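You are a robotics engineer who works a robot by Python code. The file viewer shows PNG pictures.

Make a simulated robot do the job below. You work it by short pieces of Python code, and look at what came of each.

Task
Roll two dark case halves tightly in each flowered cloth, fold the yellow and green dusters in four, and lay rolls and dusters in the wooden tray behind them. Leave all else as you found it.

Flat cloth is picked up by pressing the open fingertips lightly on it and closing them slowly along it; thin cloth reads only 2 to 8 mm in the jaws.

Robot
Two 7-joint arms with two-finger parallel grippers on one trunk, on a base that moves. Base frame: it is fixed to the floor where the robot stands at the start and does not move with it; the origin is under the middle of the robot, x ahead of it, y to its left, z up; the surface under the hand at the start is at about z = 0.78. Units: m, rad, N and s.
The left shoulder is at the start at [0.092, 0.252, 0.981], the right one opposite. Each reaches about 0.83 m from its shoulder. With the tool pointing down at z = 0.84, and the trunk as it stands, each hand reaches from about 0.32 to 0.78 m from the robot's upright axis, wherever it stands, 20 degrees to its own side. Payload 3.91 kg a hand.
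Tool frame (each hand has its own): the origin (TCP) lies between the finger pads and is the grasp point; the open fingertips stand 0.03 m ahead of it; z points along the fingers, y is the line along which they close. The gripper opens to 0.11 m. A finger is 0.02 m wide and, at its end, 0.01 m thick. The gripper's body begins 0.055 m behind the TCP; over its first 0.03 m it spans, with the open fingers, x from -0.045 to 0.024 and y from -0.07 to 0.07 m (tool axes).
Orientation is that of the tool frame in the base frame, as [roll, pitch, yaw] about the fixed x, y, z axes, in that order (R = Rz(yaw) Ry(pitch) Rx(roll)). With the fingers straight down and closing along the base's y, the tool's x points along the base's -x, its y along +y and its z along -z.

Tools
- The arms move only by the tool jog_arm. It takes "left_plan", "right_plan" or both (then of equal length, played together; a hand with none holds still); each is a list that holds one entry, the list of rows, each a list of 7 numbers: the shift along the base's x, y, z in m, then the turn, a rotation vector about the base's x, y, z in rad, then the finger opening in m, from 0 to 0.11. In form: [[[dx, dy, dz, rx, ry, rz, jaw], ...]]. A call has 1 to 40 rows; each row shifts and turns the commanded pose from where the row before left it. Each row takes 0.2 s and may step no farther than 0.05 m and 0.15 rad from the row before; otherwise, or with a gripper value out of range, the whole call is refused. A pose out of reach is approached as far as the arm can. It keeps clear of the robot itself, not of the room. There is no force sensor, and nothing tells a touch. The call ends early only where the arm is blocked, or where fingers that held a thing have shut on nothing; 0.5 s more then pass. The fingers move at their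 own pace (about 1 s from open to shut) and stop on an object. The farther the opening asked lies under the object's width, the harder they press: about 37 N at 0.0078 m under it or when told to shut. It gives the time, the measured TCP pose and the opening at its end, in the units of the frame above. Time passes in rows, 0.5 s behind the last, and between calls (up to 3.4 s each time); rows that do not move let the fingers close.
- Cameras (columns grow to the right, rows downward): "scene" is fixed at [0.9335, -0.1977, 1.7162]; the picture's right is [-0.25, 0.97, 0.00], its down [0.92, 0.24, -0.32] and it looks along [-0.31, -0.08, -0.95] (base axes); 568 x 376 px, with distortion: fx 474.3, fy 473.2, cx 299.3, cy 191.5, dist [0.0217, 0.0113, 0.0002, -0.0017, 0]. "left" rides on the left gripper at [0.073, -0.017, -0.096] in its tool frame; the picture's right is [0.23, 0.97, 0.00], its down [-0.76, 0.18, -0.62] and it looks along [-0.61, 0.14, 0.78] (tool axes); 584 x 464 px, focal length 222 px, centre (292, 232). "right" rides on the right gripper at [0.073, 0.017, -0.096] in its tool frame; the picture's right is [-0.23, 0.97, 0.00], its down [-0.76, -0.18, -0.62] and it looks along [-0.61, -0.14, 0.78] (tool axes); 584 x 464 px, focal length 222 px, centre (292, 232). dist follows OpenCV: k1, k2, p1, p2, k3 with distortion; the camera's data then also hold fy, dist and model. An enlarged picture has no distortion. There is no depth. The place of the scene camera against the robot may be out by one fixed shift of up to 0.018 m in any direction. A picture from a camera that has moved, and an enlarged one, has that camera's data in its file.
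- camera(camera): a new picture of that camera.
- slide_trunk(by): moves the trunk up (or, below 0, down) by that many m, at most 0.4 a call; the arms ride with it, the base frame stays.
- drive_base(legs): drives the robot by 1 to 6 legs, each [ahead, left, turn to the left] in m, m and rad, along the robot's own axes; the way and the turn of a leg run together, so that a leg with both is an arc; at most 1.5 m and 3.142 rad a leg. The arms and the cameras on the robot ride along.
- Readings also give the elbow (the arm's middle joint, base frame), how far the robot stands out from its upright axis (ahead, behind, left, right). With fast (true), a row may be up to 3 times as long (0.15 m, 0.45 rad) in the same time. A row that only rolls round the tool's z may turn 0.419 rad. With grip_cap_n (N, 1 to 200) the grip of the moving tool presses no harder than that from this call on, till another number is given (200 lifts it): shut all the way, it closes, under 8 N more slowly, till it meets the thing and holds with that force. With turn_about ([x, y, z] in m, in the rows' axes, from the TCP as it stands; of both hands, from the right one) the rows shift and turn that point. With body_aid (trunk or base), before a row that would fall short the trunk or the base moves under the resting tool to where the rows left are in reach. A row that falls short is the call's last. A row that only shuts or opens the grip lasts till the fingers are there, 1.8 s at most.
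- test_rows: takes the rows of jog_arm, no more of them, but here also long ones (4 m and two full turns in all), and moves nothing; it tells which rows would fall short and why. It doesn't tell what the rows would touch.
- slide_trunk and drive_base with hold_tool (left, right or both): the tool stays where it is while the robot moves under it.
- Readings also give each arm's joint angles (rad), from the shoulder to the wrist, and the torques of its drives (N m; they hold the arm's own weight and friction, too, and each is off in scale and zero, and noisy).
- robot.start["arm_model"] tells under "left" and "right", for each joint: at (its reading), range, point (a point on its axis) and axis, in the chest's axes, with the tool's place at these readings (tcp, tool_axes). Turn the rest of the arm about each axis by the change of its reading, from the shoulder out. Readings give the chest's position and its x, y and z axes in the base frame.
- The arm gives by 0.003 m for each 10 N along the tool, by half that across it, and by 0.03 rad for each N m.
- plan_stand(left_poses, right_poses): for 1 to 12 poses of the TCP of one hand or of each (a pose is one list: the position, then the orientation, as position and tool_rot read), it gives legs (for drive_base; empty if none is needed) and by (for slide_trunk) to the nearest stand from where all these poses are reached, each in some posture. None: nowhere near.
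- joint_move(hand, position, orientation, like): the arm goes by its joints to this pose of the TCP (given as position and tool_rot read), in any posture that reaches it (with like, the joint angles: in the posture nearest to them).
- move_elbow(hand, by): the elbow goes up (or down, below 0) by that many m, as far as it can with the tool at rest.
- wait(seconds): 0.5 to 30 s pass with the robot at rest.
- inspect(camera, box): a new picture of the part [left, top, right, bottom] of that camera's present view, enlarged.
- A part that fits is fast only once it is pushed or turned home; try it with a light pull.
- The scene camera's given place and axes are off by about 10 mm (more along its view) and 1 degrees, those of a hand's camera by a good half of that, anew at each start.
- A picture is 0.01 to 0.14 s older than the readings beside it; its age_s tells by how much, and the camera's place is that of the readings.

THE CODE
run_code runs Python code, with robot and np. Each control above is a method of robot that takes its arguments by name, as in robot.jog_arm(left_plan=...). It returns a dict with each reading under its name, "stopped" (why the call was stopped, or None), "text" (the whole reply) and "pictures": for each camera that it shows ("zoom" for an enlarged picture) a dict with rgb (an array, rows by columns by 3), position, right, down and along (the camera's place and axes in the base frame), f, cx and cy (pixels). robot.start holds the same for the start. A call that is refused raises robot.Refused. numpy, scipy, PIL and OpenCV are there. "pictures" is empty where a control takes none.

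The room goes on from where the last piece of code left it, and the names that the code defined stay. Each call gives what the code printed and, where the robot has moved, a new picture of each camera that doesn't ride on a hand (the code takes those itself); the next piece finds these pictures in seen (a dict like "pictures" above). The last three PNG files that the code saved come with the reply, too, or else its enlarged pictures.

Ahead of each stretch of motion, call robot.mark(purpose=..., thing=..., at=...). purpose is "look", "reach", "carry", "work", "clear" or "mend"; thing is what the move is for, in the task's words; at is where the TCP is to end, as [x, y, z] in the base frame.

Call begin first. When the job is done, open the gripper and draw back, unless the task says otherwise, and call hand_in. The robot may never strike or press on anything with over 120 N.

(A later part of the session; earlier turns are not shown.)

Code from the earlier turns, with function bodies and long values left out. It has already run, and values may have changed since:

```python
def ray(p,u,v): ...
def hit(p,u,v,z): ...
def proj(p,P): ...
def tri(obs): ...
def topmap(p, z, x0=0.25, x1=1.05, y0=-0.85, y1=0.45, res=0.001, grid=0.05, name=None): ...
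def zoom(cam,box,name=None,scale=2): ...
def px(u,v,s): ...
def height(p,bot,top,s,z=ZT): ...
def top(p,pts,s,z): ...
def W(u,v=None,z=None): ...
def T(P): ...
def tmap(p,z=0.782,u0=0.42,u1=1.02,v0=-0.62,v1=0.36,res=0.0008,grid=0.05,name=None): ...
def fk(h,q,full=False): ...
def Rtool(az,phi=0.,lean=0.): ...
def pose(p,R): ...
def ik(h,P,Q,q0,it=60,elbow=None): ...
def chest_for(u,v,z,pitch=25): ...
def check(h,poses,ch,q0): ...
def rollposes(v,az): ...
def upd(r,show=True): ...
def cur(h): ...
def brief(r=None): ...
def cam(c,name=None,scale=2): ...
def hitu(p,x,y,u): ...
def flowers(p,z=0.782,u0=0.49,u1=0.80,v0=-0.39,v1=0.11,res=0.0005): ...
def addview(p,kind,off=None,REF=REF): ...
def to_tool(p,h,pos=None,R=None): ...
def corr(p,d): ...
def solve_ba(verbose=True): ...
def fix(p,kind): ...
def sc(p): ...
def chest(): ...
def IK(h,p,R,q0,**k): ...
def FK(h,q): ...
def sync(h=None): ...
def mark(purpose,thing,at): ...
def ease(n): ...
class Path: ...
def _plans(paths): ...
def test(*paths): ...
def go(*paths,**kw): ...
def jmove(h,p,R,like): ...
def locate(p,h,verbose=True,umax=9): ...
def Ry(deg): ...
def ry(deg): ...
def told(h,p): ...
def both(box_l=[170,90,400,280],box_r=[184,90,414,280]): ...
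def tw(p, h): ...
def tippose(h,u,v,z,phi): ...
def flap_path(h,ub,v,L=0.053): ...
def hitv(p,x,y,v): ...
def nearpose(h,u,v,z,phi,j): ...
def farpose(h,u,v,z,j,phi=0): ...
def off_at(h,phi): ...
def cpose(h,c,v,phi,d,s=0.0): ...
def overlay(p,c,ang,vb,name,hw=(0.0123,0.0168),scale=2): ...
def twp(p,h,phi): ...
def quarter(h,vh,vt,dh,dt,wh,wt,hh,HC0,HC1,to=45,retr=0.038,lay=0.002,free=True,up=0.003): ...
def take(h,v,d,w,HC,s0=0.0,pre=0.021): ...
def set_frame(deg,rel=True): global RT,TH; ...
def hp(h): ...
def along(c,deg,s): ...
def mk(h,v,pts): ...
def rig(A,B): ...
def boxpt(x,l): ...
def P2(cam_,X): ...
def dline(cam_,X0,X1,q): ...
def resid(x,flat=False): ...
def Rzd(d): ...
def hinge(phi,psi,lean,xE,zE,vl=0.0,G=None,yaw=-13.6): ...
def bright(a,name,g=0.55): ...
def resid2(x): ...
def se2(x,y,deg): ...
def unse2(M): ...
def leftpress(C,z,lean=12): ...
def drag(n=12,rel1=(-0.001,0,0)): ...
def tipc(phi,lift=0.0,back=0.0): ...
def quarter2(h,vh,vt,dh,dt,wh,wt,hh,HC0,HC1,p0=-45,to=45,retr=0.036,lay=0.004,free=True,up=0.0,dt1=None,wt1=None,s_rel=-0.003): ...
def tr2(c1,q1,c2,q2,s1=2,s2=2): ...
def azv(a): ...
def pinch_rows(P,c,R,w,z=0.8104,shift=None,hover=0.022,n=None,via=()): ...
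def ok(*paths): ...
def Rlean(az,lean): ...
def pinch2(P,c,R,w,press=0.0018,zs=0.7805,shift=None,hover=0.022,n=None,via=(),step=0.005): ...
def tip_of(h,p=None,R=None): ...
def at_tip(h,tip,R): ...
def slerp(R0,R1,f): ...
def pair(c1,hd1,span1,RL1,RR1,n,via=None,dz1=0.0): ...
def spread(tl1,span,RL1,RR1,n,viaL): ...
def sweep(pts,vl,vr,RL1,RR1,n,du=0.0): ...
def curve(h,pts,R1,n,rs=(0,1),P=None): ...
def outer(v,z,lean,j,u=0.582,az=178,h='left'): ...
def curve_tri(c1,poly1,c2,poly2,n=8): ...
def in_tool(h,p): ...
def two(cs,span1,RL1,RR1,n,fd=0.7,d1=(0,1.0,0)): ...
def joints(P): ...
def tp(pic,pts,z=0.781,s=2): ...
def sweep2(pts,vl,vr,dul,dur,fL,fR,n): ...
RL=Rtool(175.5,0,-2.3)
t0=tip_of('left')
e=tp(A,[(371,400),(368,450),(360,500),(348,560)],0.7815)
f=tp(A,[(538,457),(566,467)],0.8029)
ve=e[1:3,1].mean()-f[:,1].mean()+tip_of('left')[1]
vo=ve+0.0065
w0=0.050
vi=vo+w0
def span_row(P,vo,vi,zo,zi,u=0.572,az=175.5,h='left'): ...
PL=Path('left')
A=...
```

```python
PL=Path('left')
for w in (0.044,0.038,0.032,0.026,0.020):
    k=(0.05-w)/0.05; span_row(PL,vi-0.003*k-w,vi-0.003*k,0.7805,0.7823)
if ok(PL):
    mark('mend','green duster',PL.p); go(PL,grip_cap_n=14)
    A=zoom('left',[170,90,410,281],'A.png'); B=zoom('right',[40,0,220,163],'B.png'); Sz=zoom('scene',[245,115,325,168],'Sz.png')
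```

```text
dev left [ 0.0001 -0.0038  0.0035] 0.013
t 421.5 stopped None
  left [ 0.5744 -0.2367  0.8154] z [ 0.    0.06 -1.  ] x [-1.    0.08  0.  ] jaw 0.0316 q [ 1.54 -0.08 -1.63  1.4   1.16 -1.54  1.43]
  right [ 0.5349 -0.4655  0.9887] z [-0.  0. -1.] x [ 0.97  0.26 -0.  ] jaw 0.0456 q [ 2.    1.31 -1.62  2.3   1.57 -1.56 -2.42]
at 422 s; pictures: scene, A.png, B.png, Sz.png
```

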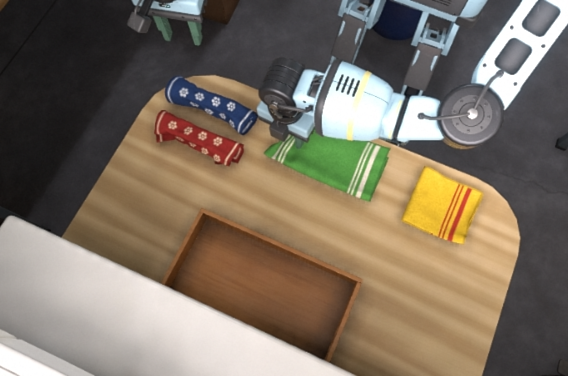

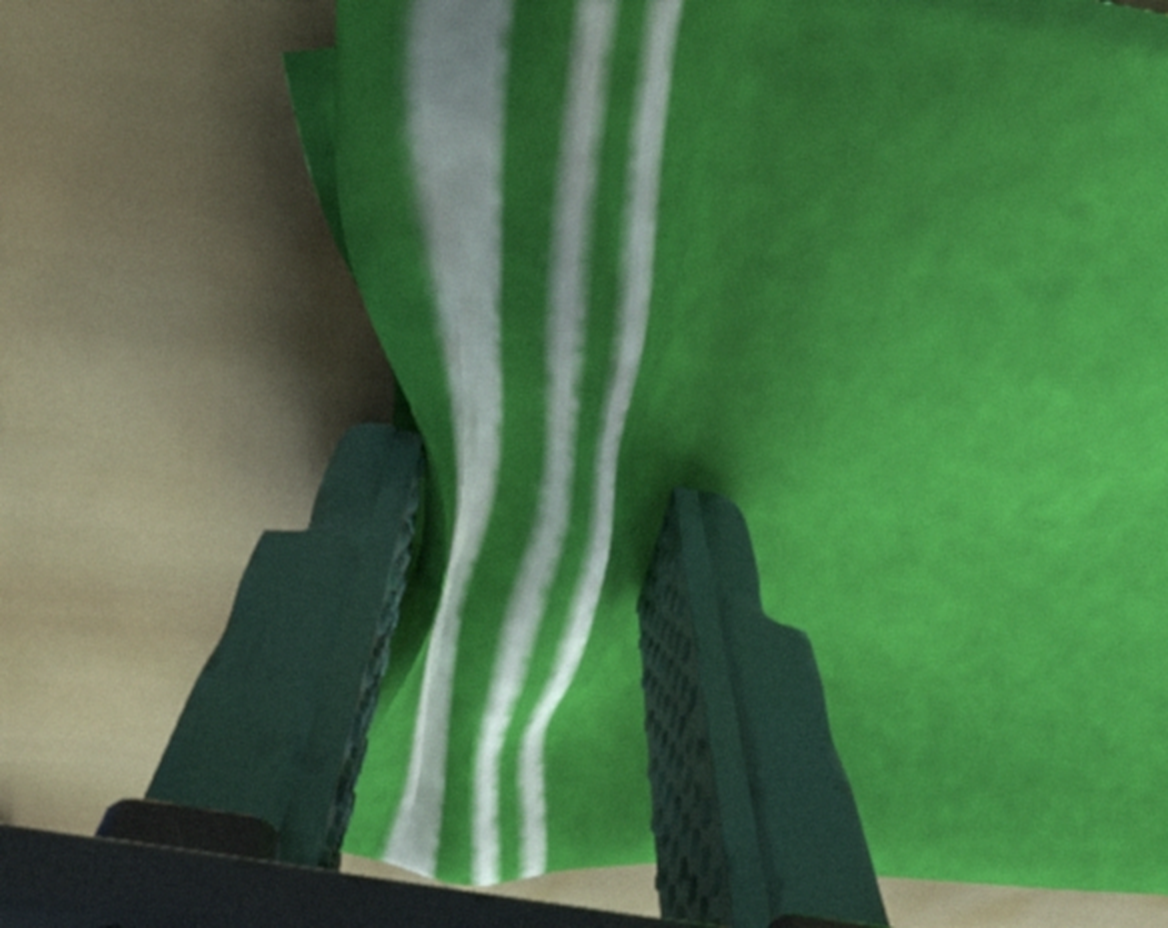

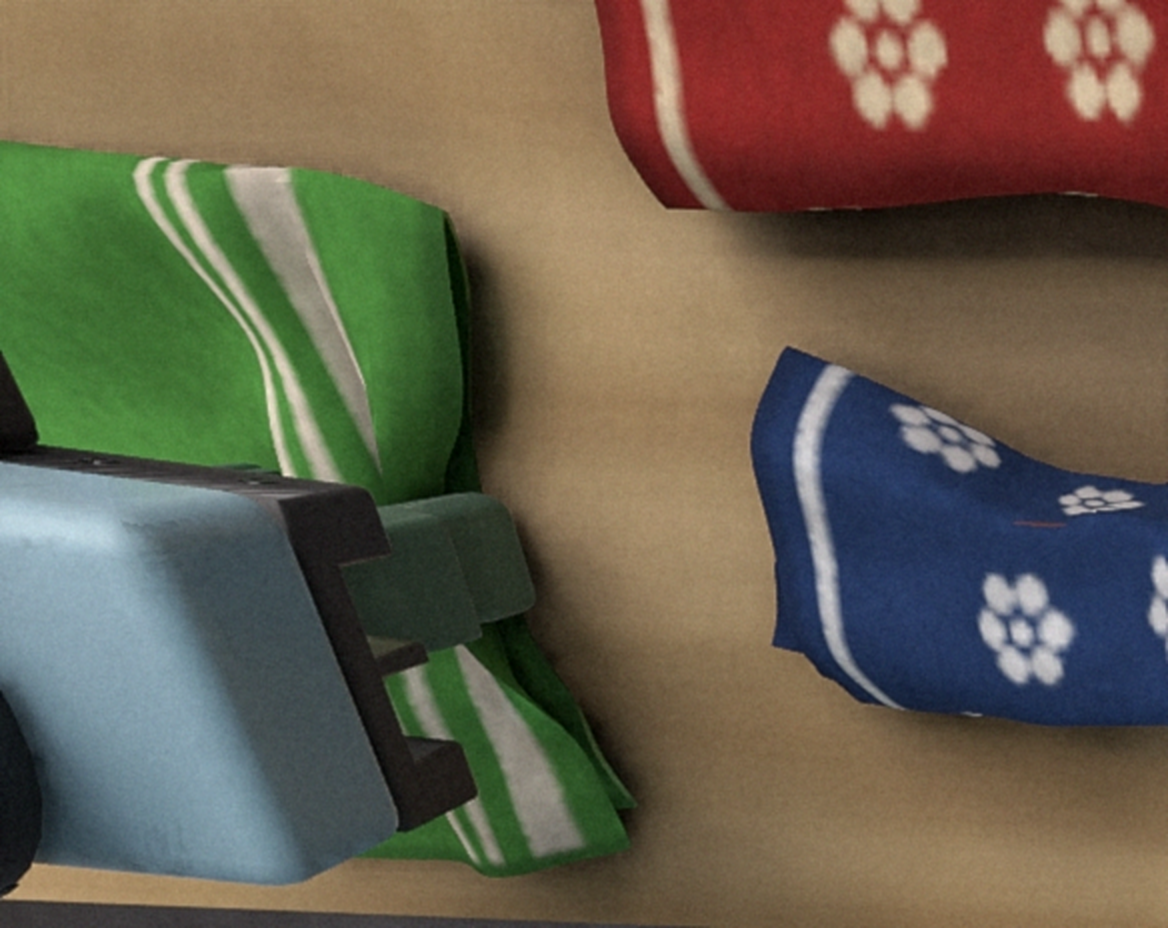

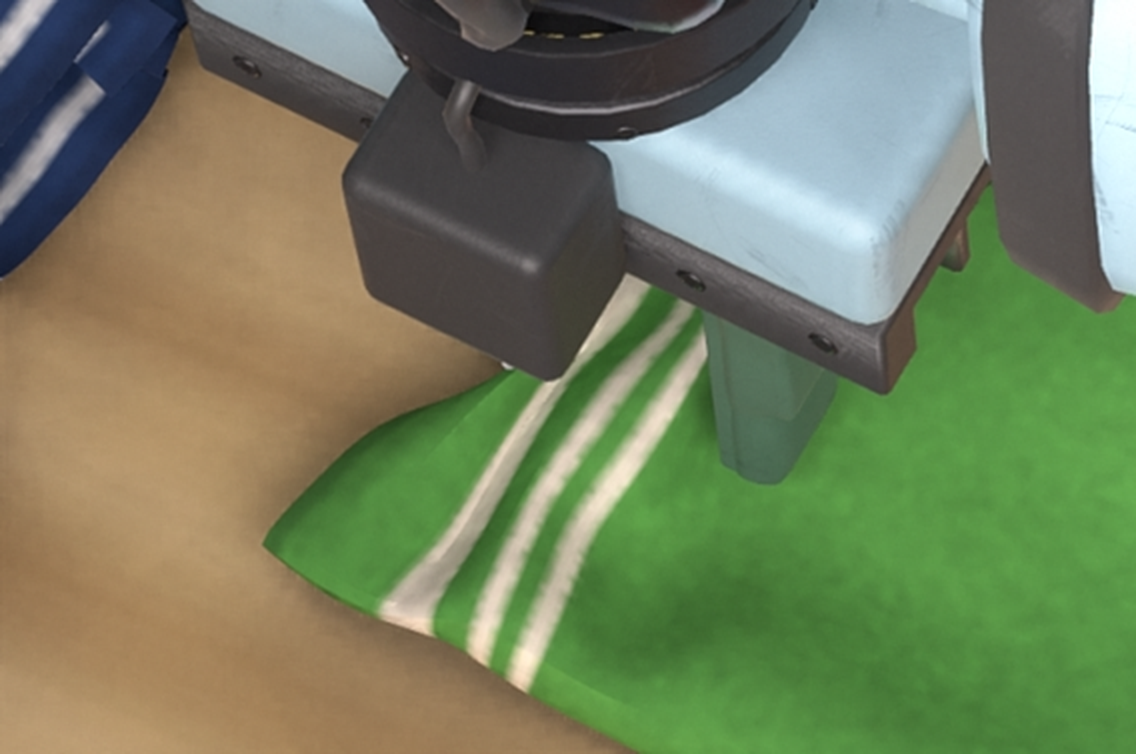

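```python
PL=Path('left')
for w in (0.018,0.013):
    span_row(PL,vi-0.003-w,vi-0.003,0.7814,0.7829)
PL.hold(1)
R_=PL.R; PL.add(*at_tip('left',(0.572,vi-0.008,0.7823),R_),j=0.0); PL.jaw(0.0); PL.hold(3)
if ok(PL):
    mark('mend','green duster',PL.p); go(PL,grip_cap_n=16)
    A=zoom('left',[170,90,410,281],'A.png'); B=zoom('right',[40,0,220,163],'B.png'); Sz=zoom('scene',[240,100,410,212],'Sz.png')
```

```text
dev left [ 0.0007 -0.0022  0.002 ] 0.006
t 423.3 stopped None
  left [ 0.5749 -0.2316  0.8148] z [-0.    0.08 -1.  ] x [-1.    0.08  0.01] jaw 0.0088 q [ 1.55 -0.08 -1.65  1.4   1.18 -1.54  1.44]
  right [ 0.535  -0.4655  0.9887] z [-0.  0. -1.] x [ 0.97  0.26 -0.  ] jaw 0.0456 q [ 2.    1.31 -1.62  2.3   1.57 -1.56 -2.42]
at 423 s; pictures: scene, A.png, B.png, Sz.png
```

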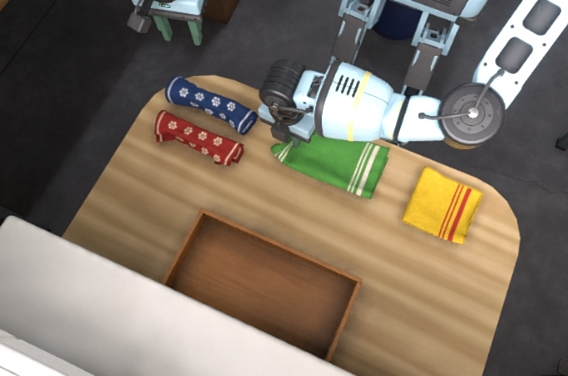

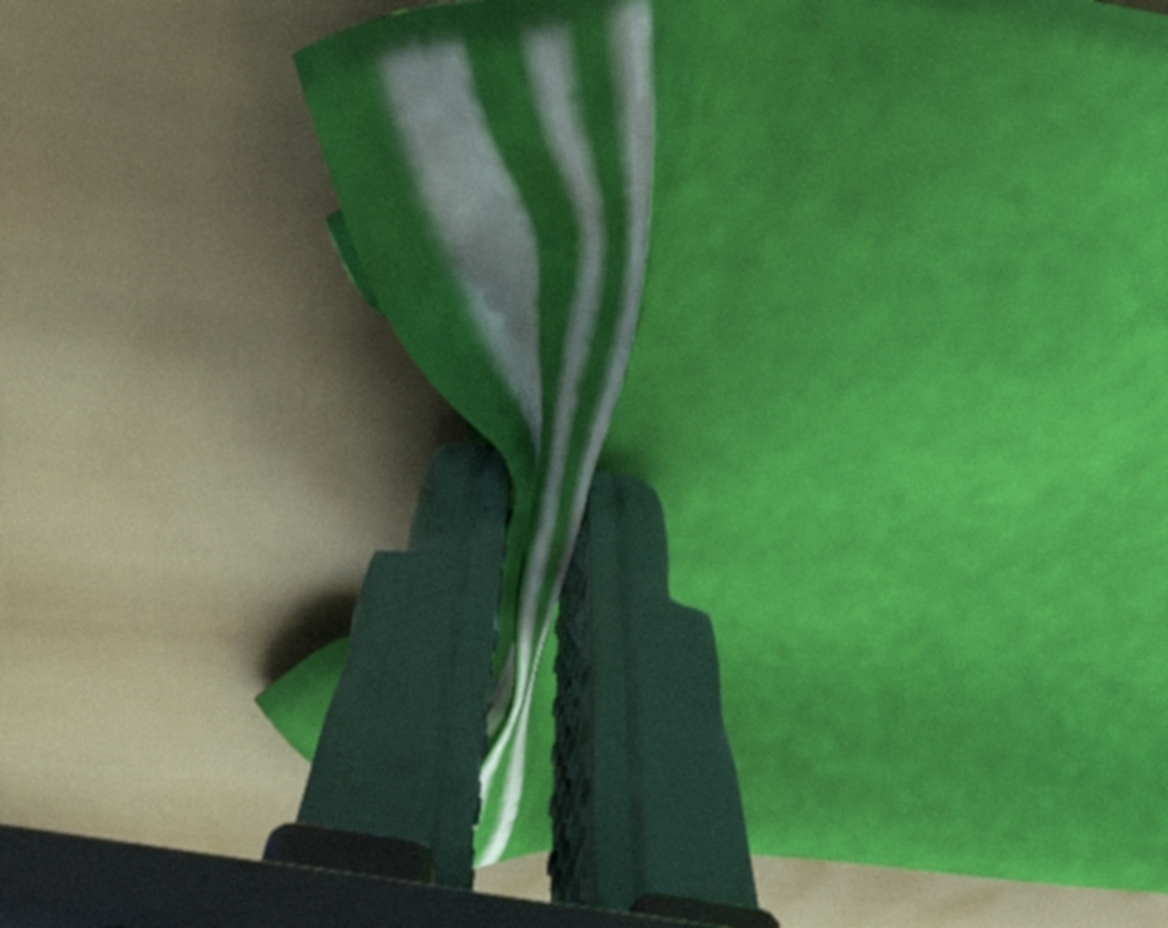

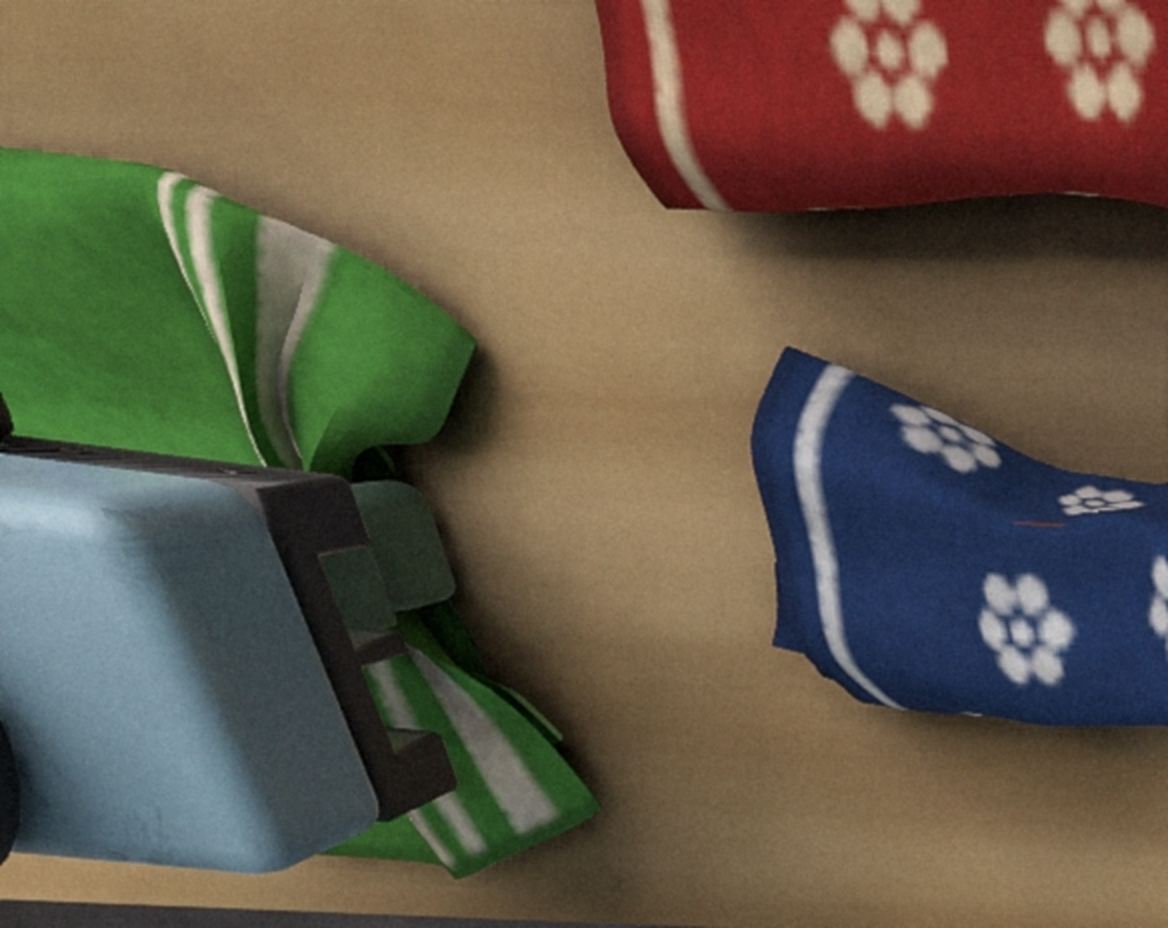

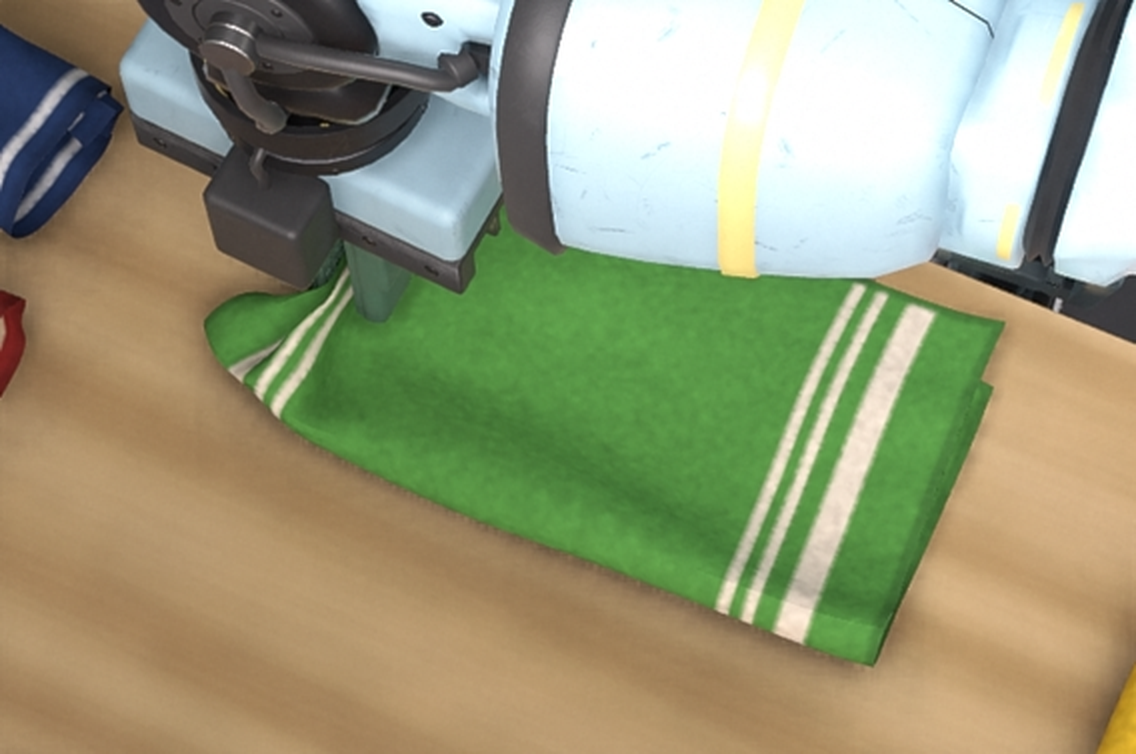

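```python
PL=Path('left'); print(tip_of('left'))
curve('left',[(0.572,-0.221,0.810),(0.572,-0.196,0.842),(0.572,-0.151,0.855)],Rtool(178,0,14),7,(0,1),PL)
if ok(PL):
    mark('work','green duster',PL.p); go(PL,grip_cap_n=16)
    A=zoom('left',[130,60,450,314],'A.png'); B=zoom('right',[0,0,200,159],'B.png'); Sz=zoom('scene',[240,100,410,212],'Sz.png')
```

```text
[ 0.572  -0.2258  0.7823]
t 425.1 stopped None
  left [ 0.5742 -0.1453  0.8842] z [-0.   -0.24 -0.97] x [-1.    0.04 -0.01] jaw 0.0041 q [ 1.55  0.38 -1.47  1.91  1.21 -1.4   1.46]
  right [ 0.5353 -0.4655  0.9887] z [-0.  0. -1.] x [ 0.97  0.26 -0.  ] jaw 0.0456 q [ 2.    1.31 -1.62  2.3   1.57 -1.56 -2.42]
at 425 s; pictures: scene, A.png, B.png, Sz.png
```

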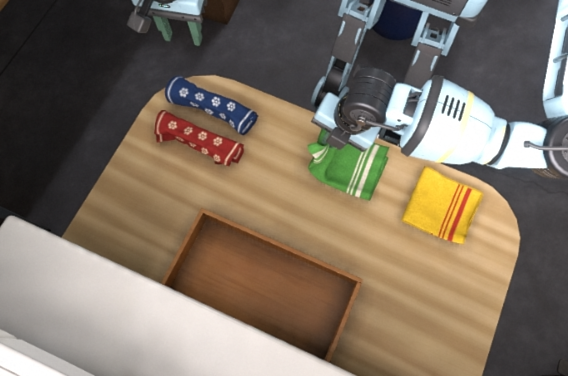

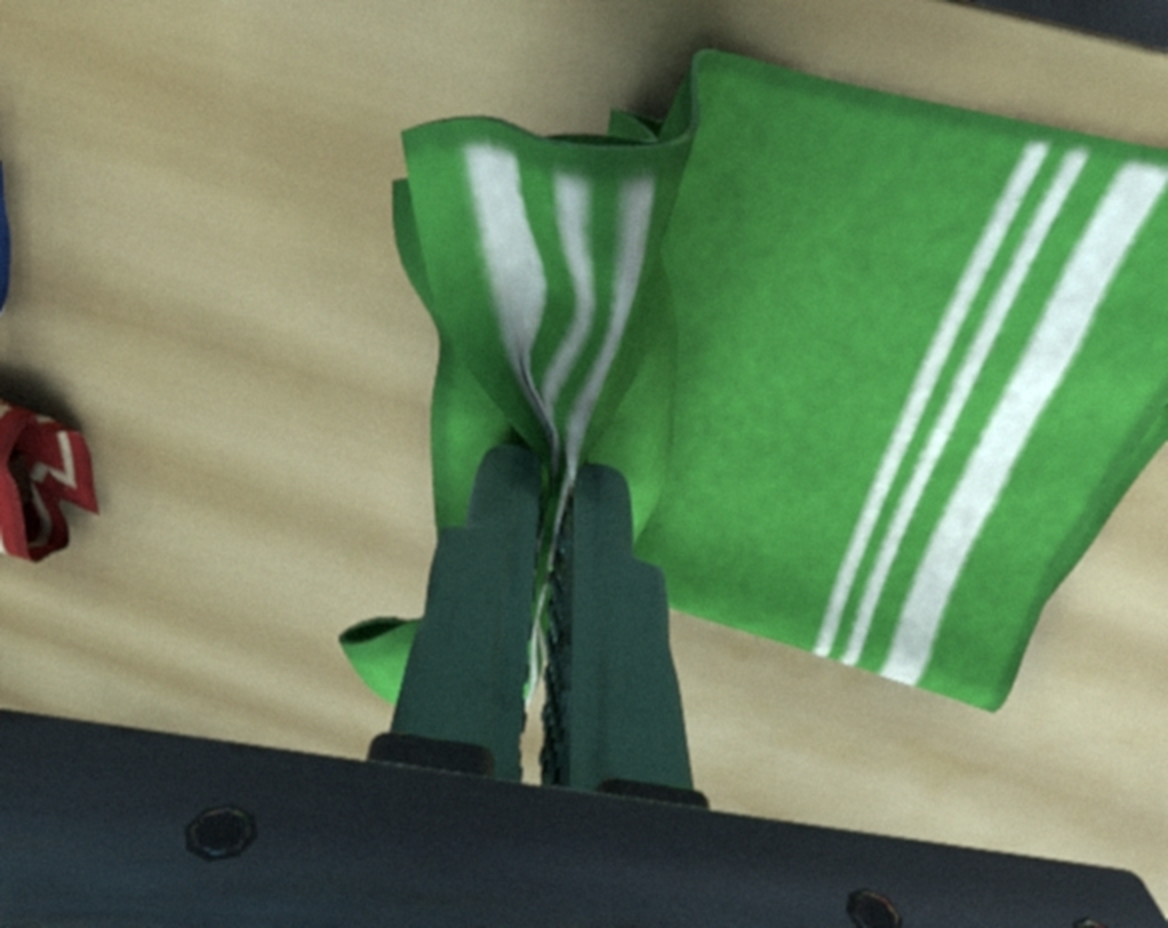

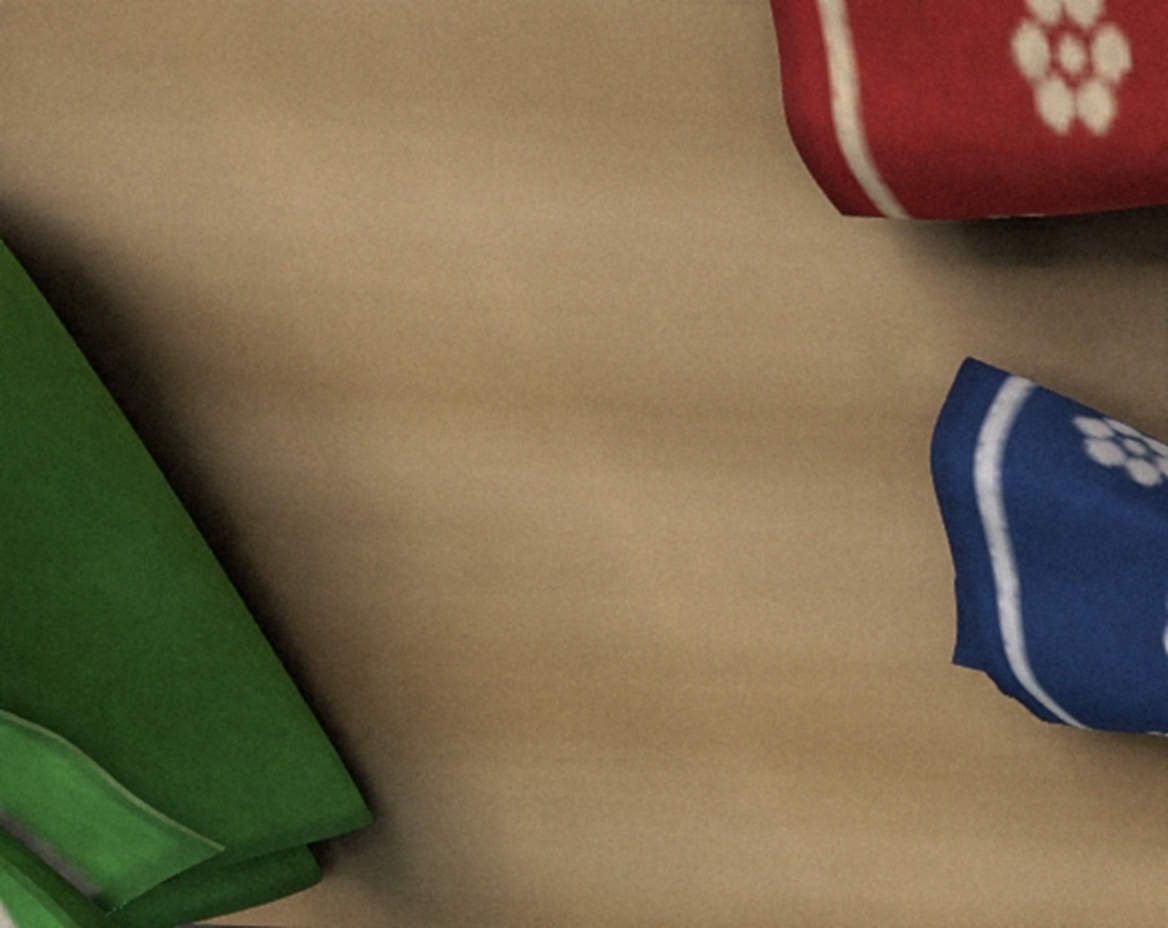

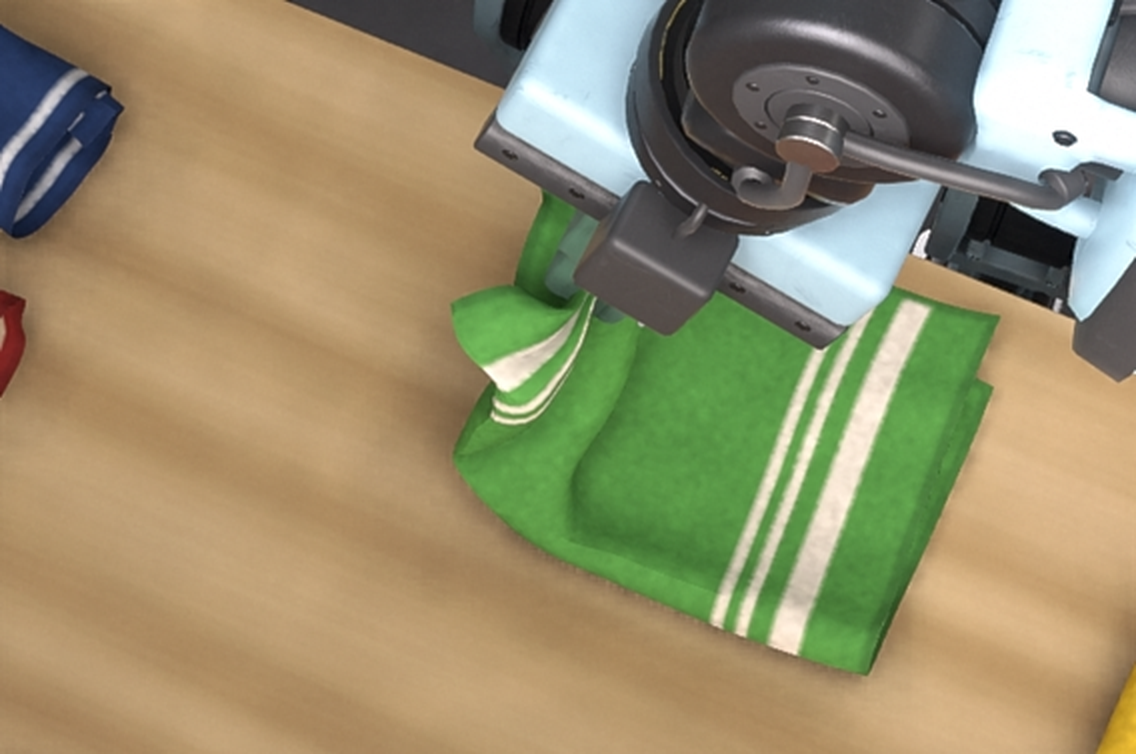

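```python
PL=Path('left')
curve('left',[(0.571,-0.113,0.843),(0.570,-0.091,0.819),(0.570,-0.081,0.800)],Rtool(180,0,44),7,(0,1),PL)
def lead(v,z,lean,j,u=0.570,az=180,h='left'):
    a=np.radians(lean); return at_tip(h,(u,v-j/2*np.cos(a),z+j/2*np.sin(a)),Rtool(az,0,lean))
PL.add(*lead(-0.079,0.7985,44,0.016),j=0.016); PL.add(*lead(-0.076,0.798,42,0.032),j=0.032); PL.add(*lead(-0.070,0.797,38,0.044),j=0.044); PL.hold(1)
if ok(PL):
    mark('work','green duster',PL.p); go(PL)
    A=zoom('left',[130,60,450,314],'A.png'); Sz=zoom('scene',[290,120,410,200],'Sz.png')
```

```text
t 427.7 stopped None
  left [ 0.5732 -0.0708  0.834 ] z [-0.   -0.62 -0.79] x [-1.  0.  0.] jaw 0.044 q [ 1.28  0.76 -1.38  1.98  1.31 -0.89  1.08]
  right [ 0.5353 -0.4654  0.9886] z [-0.  0. -1.] x [ 0.97  0.26 -0.  ] jaw 0.0456 q [ 1.99  1.31 -1.62  2.3   1.57 -1.56 -2.42]
at 428 s; pictures: scene, A.png, Sz.png
```

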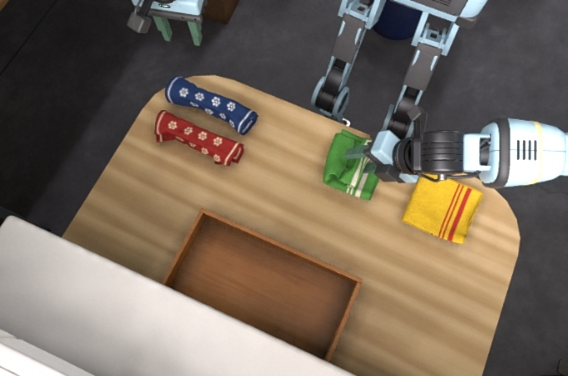

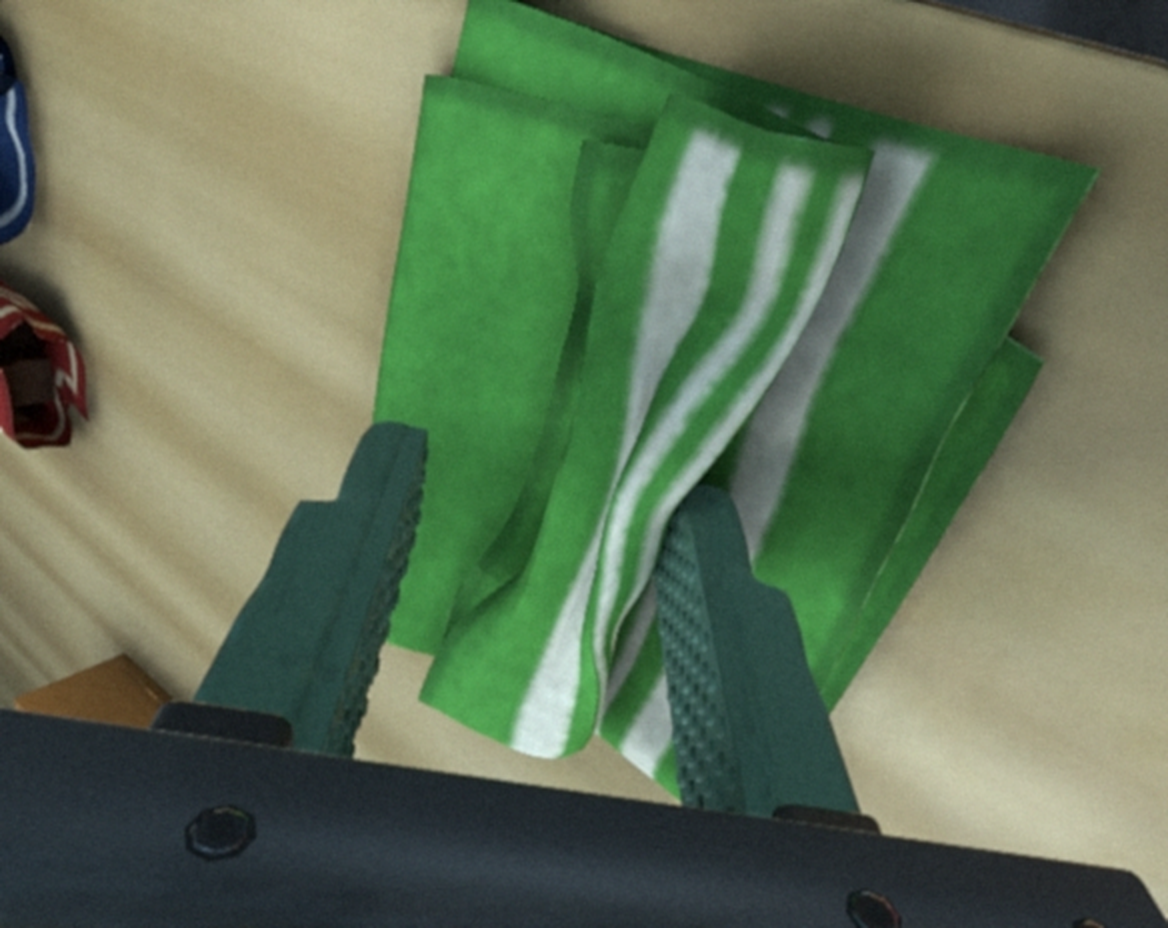

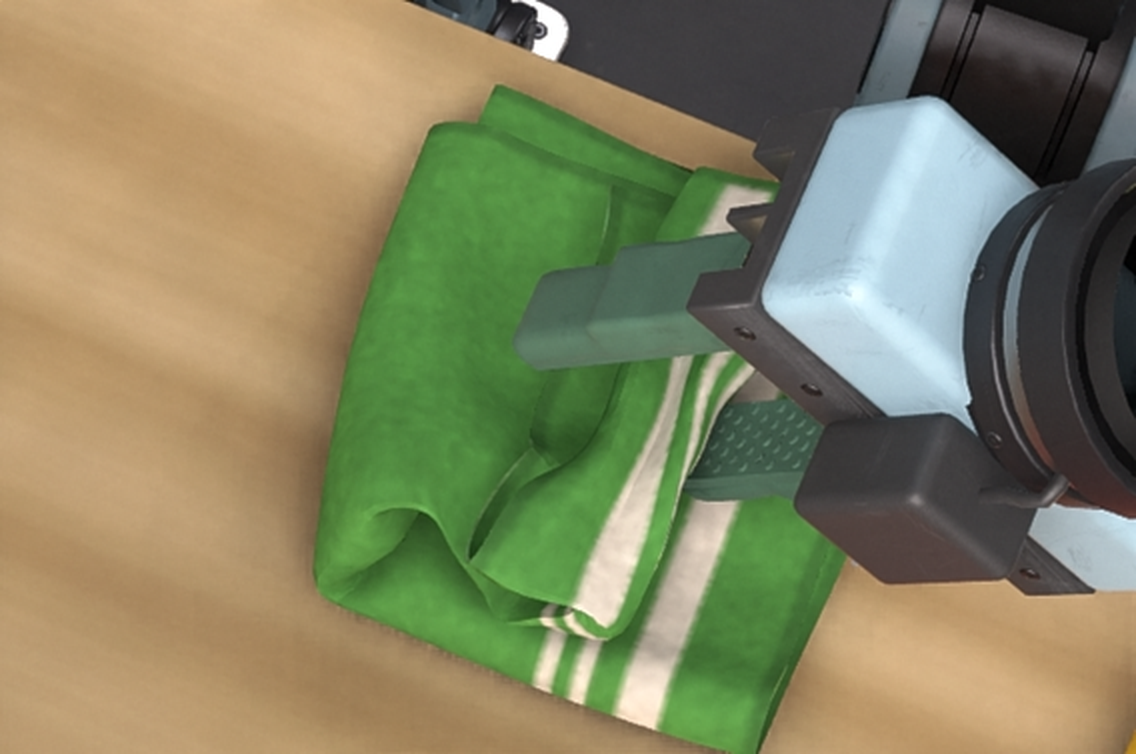

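```python
print('corner low',tr2(A,(583,140),Sz,(611,185)),'corner top',tr2(A,(672,92),Sz,(696,168)),'kink',tr2(A,(478,568),Sz,(532,440)),'far flap corner',tr2(A,(419,698),Sz,(472,562)))
print('fold near outer',tr2(A,(426,75),Sz,(432,127)),'trailing fingertip',tr2(A,(427,430),Sz,(545,272)))
for r in curve_tri(Sz,[(603,250),(550,380),(540,410)],A,[(583,140),(570,200),(578,290),(555,380),(520,490),(478,570)]): print('low edge',r)
for r in curve_tri(Sz,[(622,375),(600,425),(560,465)],A,[(672,92),(625,200),(590,320),(570,420),(545,500),(520,578),(470,615)]): print('top edge',r)
print('base: topL,botL',tp(A,[(1098,170),(1042,360)],0.783),' fold far',tp(Sz,[(318,592),(340,410),(432,127),(497,85)],0.79))
print(tip_of('left'))
```

```text
corner low (array([ 0.5196, -0.1063,  0.8088]), [0.0018, 0.0018]) corner top (array([ 0.5101, -0.0904,  0.8133]), [0.0019, 0.0019]) kink (array([ 0.5889, -0.0994,  0.8225]), [0.0029, 0.0029]) far flap corner (array([ 0.6218, -0.1016,  0.8291]), [0.0046, 0.0046])
fold near outer (array([ 0.5199, -0.1485,  0.8014]), [0.0011, 0.0011]) trailing fingertip (array([ 0.559 , -0.1078,  0.835 ]), [0.0007, 0.0007])
low edge (array([ 0.5384, -0.1005,  0.8127]), [0.0, 0.0])
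low edge (array([ 0.5761, -0.0987,  0.8227]), [0.0, 0.0])
low edge (array([ 0.5846, -0.0984,  0.8264]), [0.0007, 0.0007])
top edge (array([ 0.5738, -0.0843,  0.8346]), [0.0, 0.0])
top edge (array([ 0.5814, -0.0871,  0.8264]), [0.0028, 0.0028])
top edge (array([ 0.5894, -0.0927,  0.8173]), [0.0036, 0.0036])
base: topL,botL [[ 0.504  -0.0445  0.783 ]
 [ 0.5273 -0.0385  0.783 ]]  fold far [[ 0.6301 -0.1284  0.79  ]
 [ 0.5883 -0.141   0.79  ]
 [ 0.5156 -0.1493  0.79  ]
 [ 0.4996 -0.1398  0.79  ]]
[ 0.57   -0.0873  0.8105]
at 428 s; pictures: none, as the robot has not moved
```

```python
PL=Path('left')
for v,z,lean,j in ((-0.106,0.820,30,0.044),(-0.107,0.812,22,0.044),(-0.107,0.804,14,0.044),(-0.101,0.800,7,0.044),(-0.088,0.798,2,0.044),(-0.072,0.796,0,0.042),(-0.056,0.7935,0,0.039),(-0.040,0.7915,0,0.036),(-0.027,0.7915,0,0.034),(-0.019,0.797,0,0.034),(-0.016,0.812,0,0.034),(-0.016,0.832,0,0.034)):
    PL.add(*outer(v,z,lean,j,0.570,180),j=j)
print(np.round(tip_of('left',PL.pts[0][0],PL.pts[0][1]),4))
if ok(PL):
    mark('work','green duster',PL.p); go(PL)
    A=zoom('left',[100,60,420,314],'A.png'); Sz=zoom('scene',[290,120,410,200],'Sz.png')
```

```text
Traceback (most recent call last):
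  File "code201", line 3, in <module>
    PL.add(*outer(v,z,lean,j,0.570,180),j=j)
    ~~~~~~^^^^^^^^^^^^^^^^^^^^^^^^^^^^^^^^^^
TypeError: Path.add() got multiple values for argument 'j'
at 428 s; pictures: none, as the robot has not moved
```

```python
print(outer(-0.106,0.820,30,0.044,0.570,180))
PL=Path('left')
for v,z,lean,j in ((-0.106,0.820,30,0.044),(-0.107,0.812,22,0.044),(-0.107,0.804,14,0.044),(-0.101,0.800,7,0.044),(-0.088,0.798,2,0.044),(-0.072,0.796,0,0.042),(-0.056,0.7935,0,0.039),(-0.040,0.7915,0,0.036),(-0.027,0.7915,0,0.034),(-0.019,0.797,0,0.034),(-0.016,0.812,0,0.034),(-0.016,0.832,0,0.034)):
    PL.add(*outer(v,z,lean,j,0.570,180))
t1=tip_of('left',PL.pts[0][0],PL.pts[0][1]); print(np.round(t1,4),[round(p[2],3) for p in PL.pts])
if np.allclose(t1,(0.57,-0.106+0.022*np.cos(np.radians(30)),0.820-0.011),atol=0.002) and ok(PL):
    mark('work','green duster',PL.p); go(PL)
    A=zoom('left',[100,60,420,314],'A.png'); Sz=zoom('scene',[290,120,410,200],'Sz.png')
```

```text
(array([ 0.5723, -0.0731,  0.8356]), array([[-0.9857,  0.1459, -0.0842],
       [ 0.1685,  0.8536, -0.4929],
       [-0.    , -0.5   , -0.866 ]]), 0.044)
[ 0.57   -0.0869  0.809 ] [0.044, 0.044, 0.044, 0.044, 0.044, 0.042, 0.039, 0.036, 0.034, 0.034, 0.034, 0.034]
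t 430.6 stopped None
  left [ 0.5725 -0.0006  0.8619] z [-0.  0. -1.] x [-1.  0.  0.] jaw 0.034 q [ 1.56  0.67 -1.53  2.05  1.2  -1.53  1.39]
  right [ 0.5353 -0.4657  0.9884] z [-0.  0. -1.] x [ 0.97  0.26 -0.  ] jaw 0.0456 q [ 2.    1.31 -1.62  2.3   1.57 -1.56 -2.42]
at 431 s; pictures: scene, A.png, Sz.png
```

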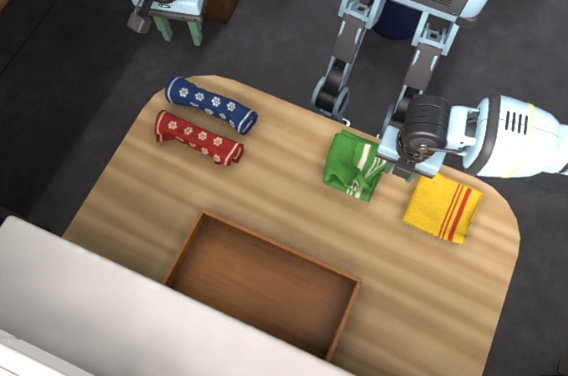

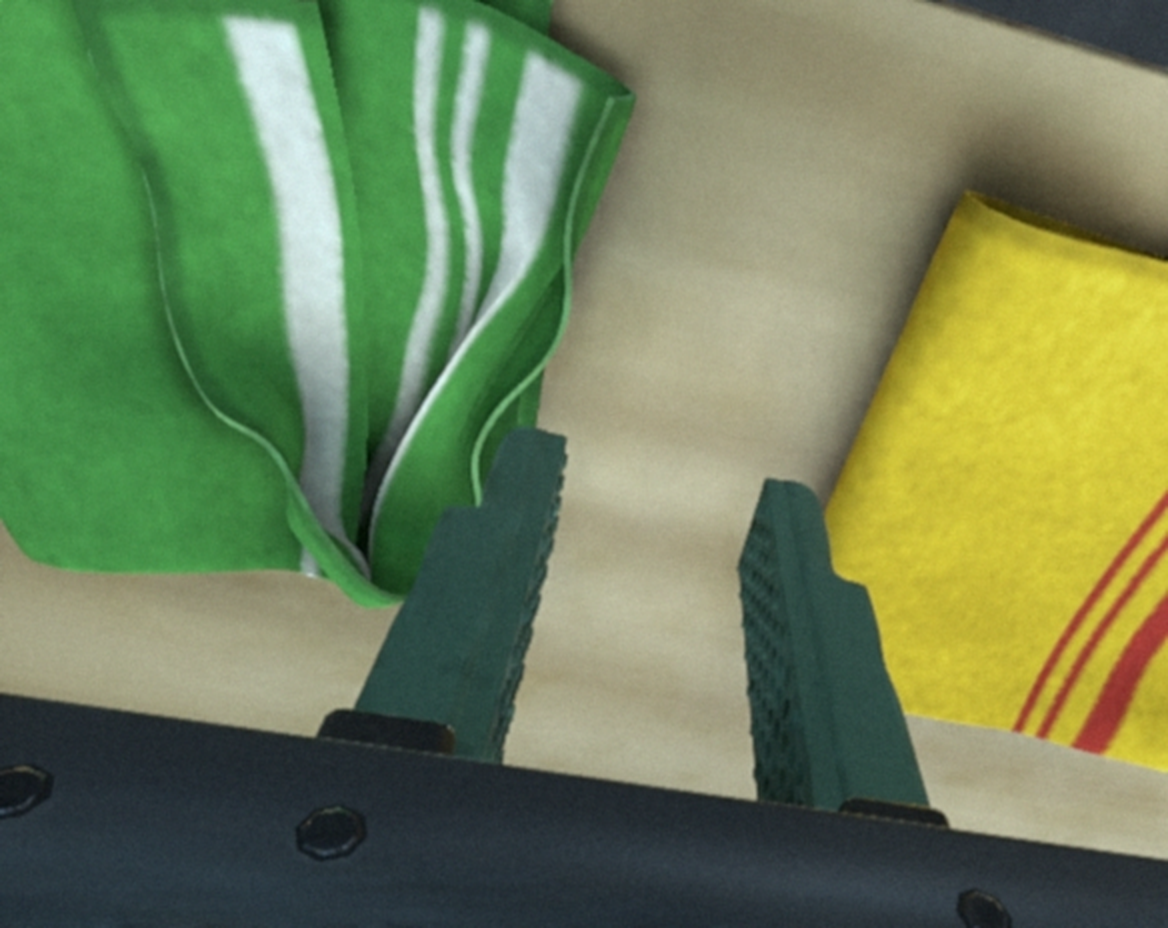

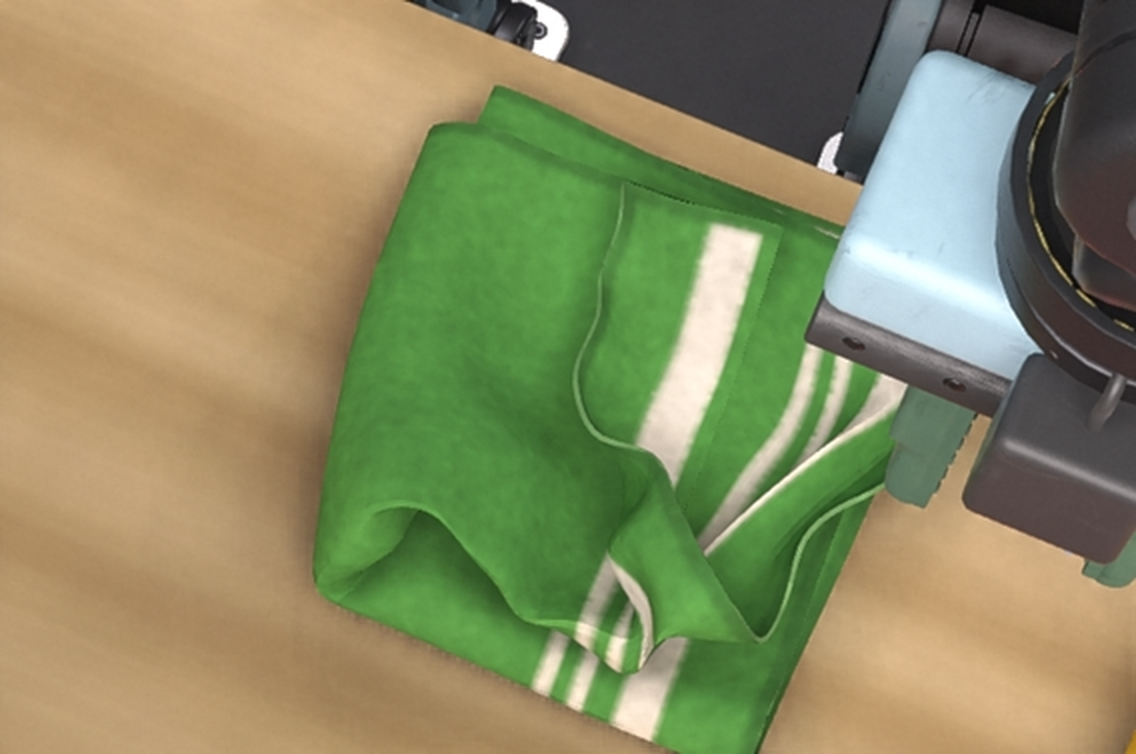

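```python
A=zoom('left',[20,20,330,266],'A.png'); Sz=zoom('scene',[315,125,395,205],'Sz.png')
```

```text
at 431 s; pictures: A.png, Sz.png
```

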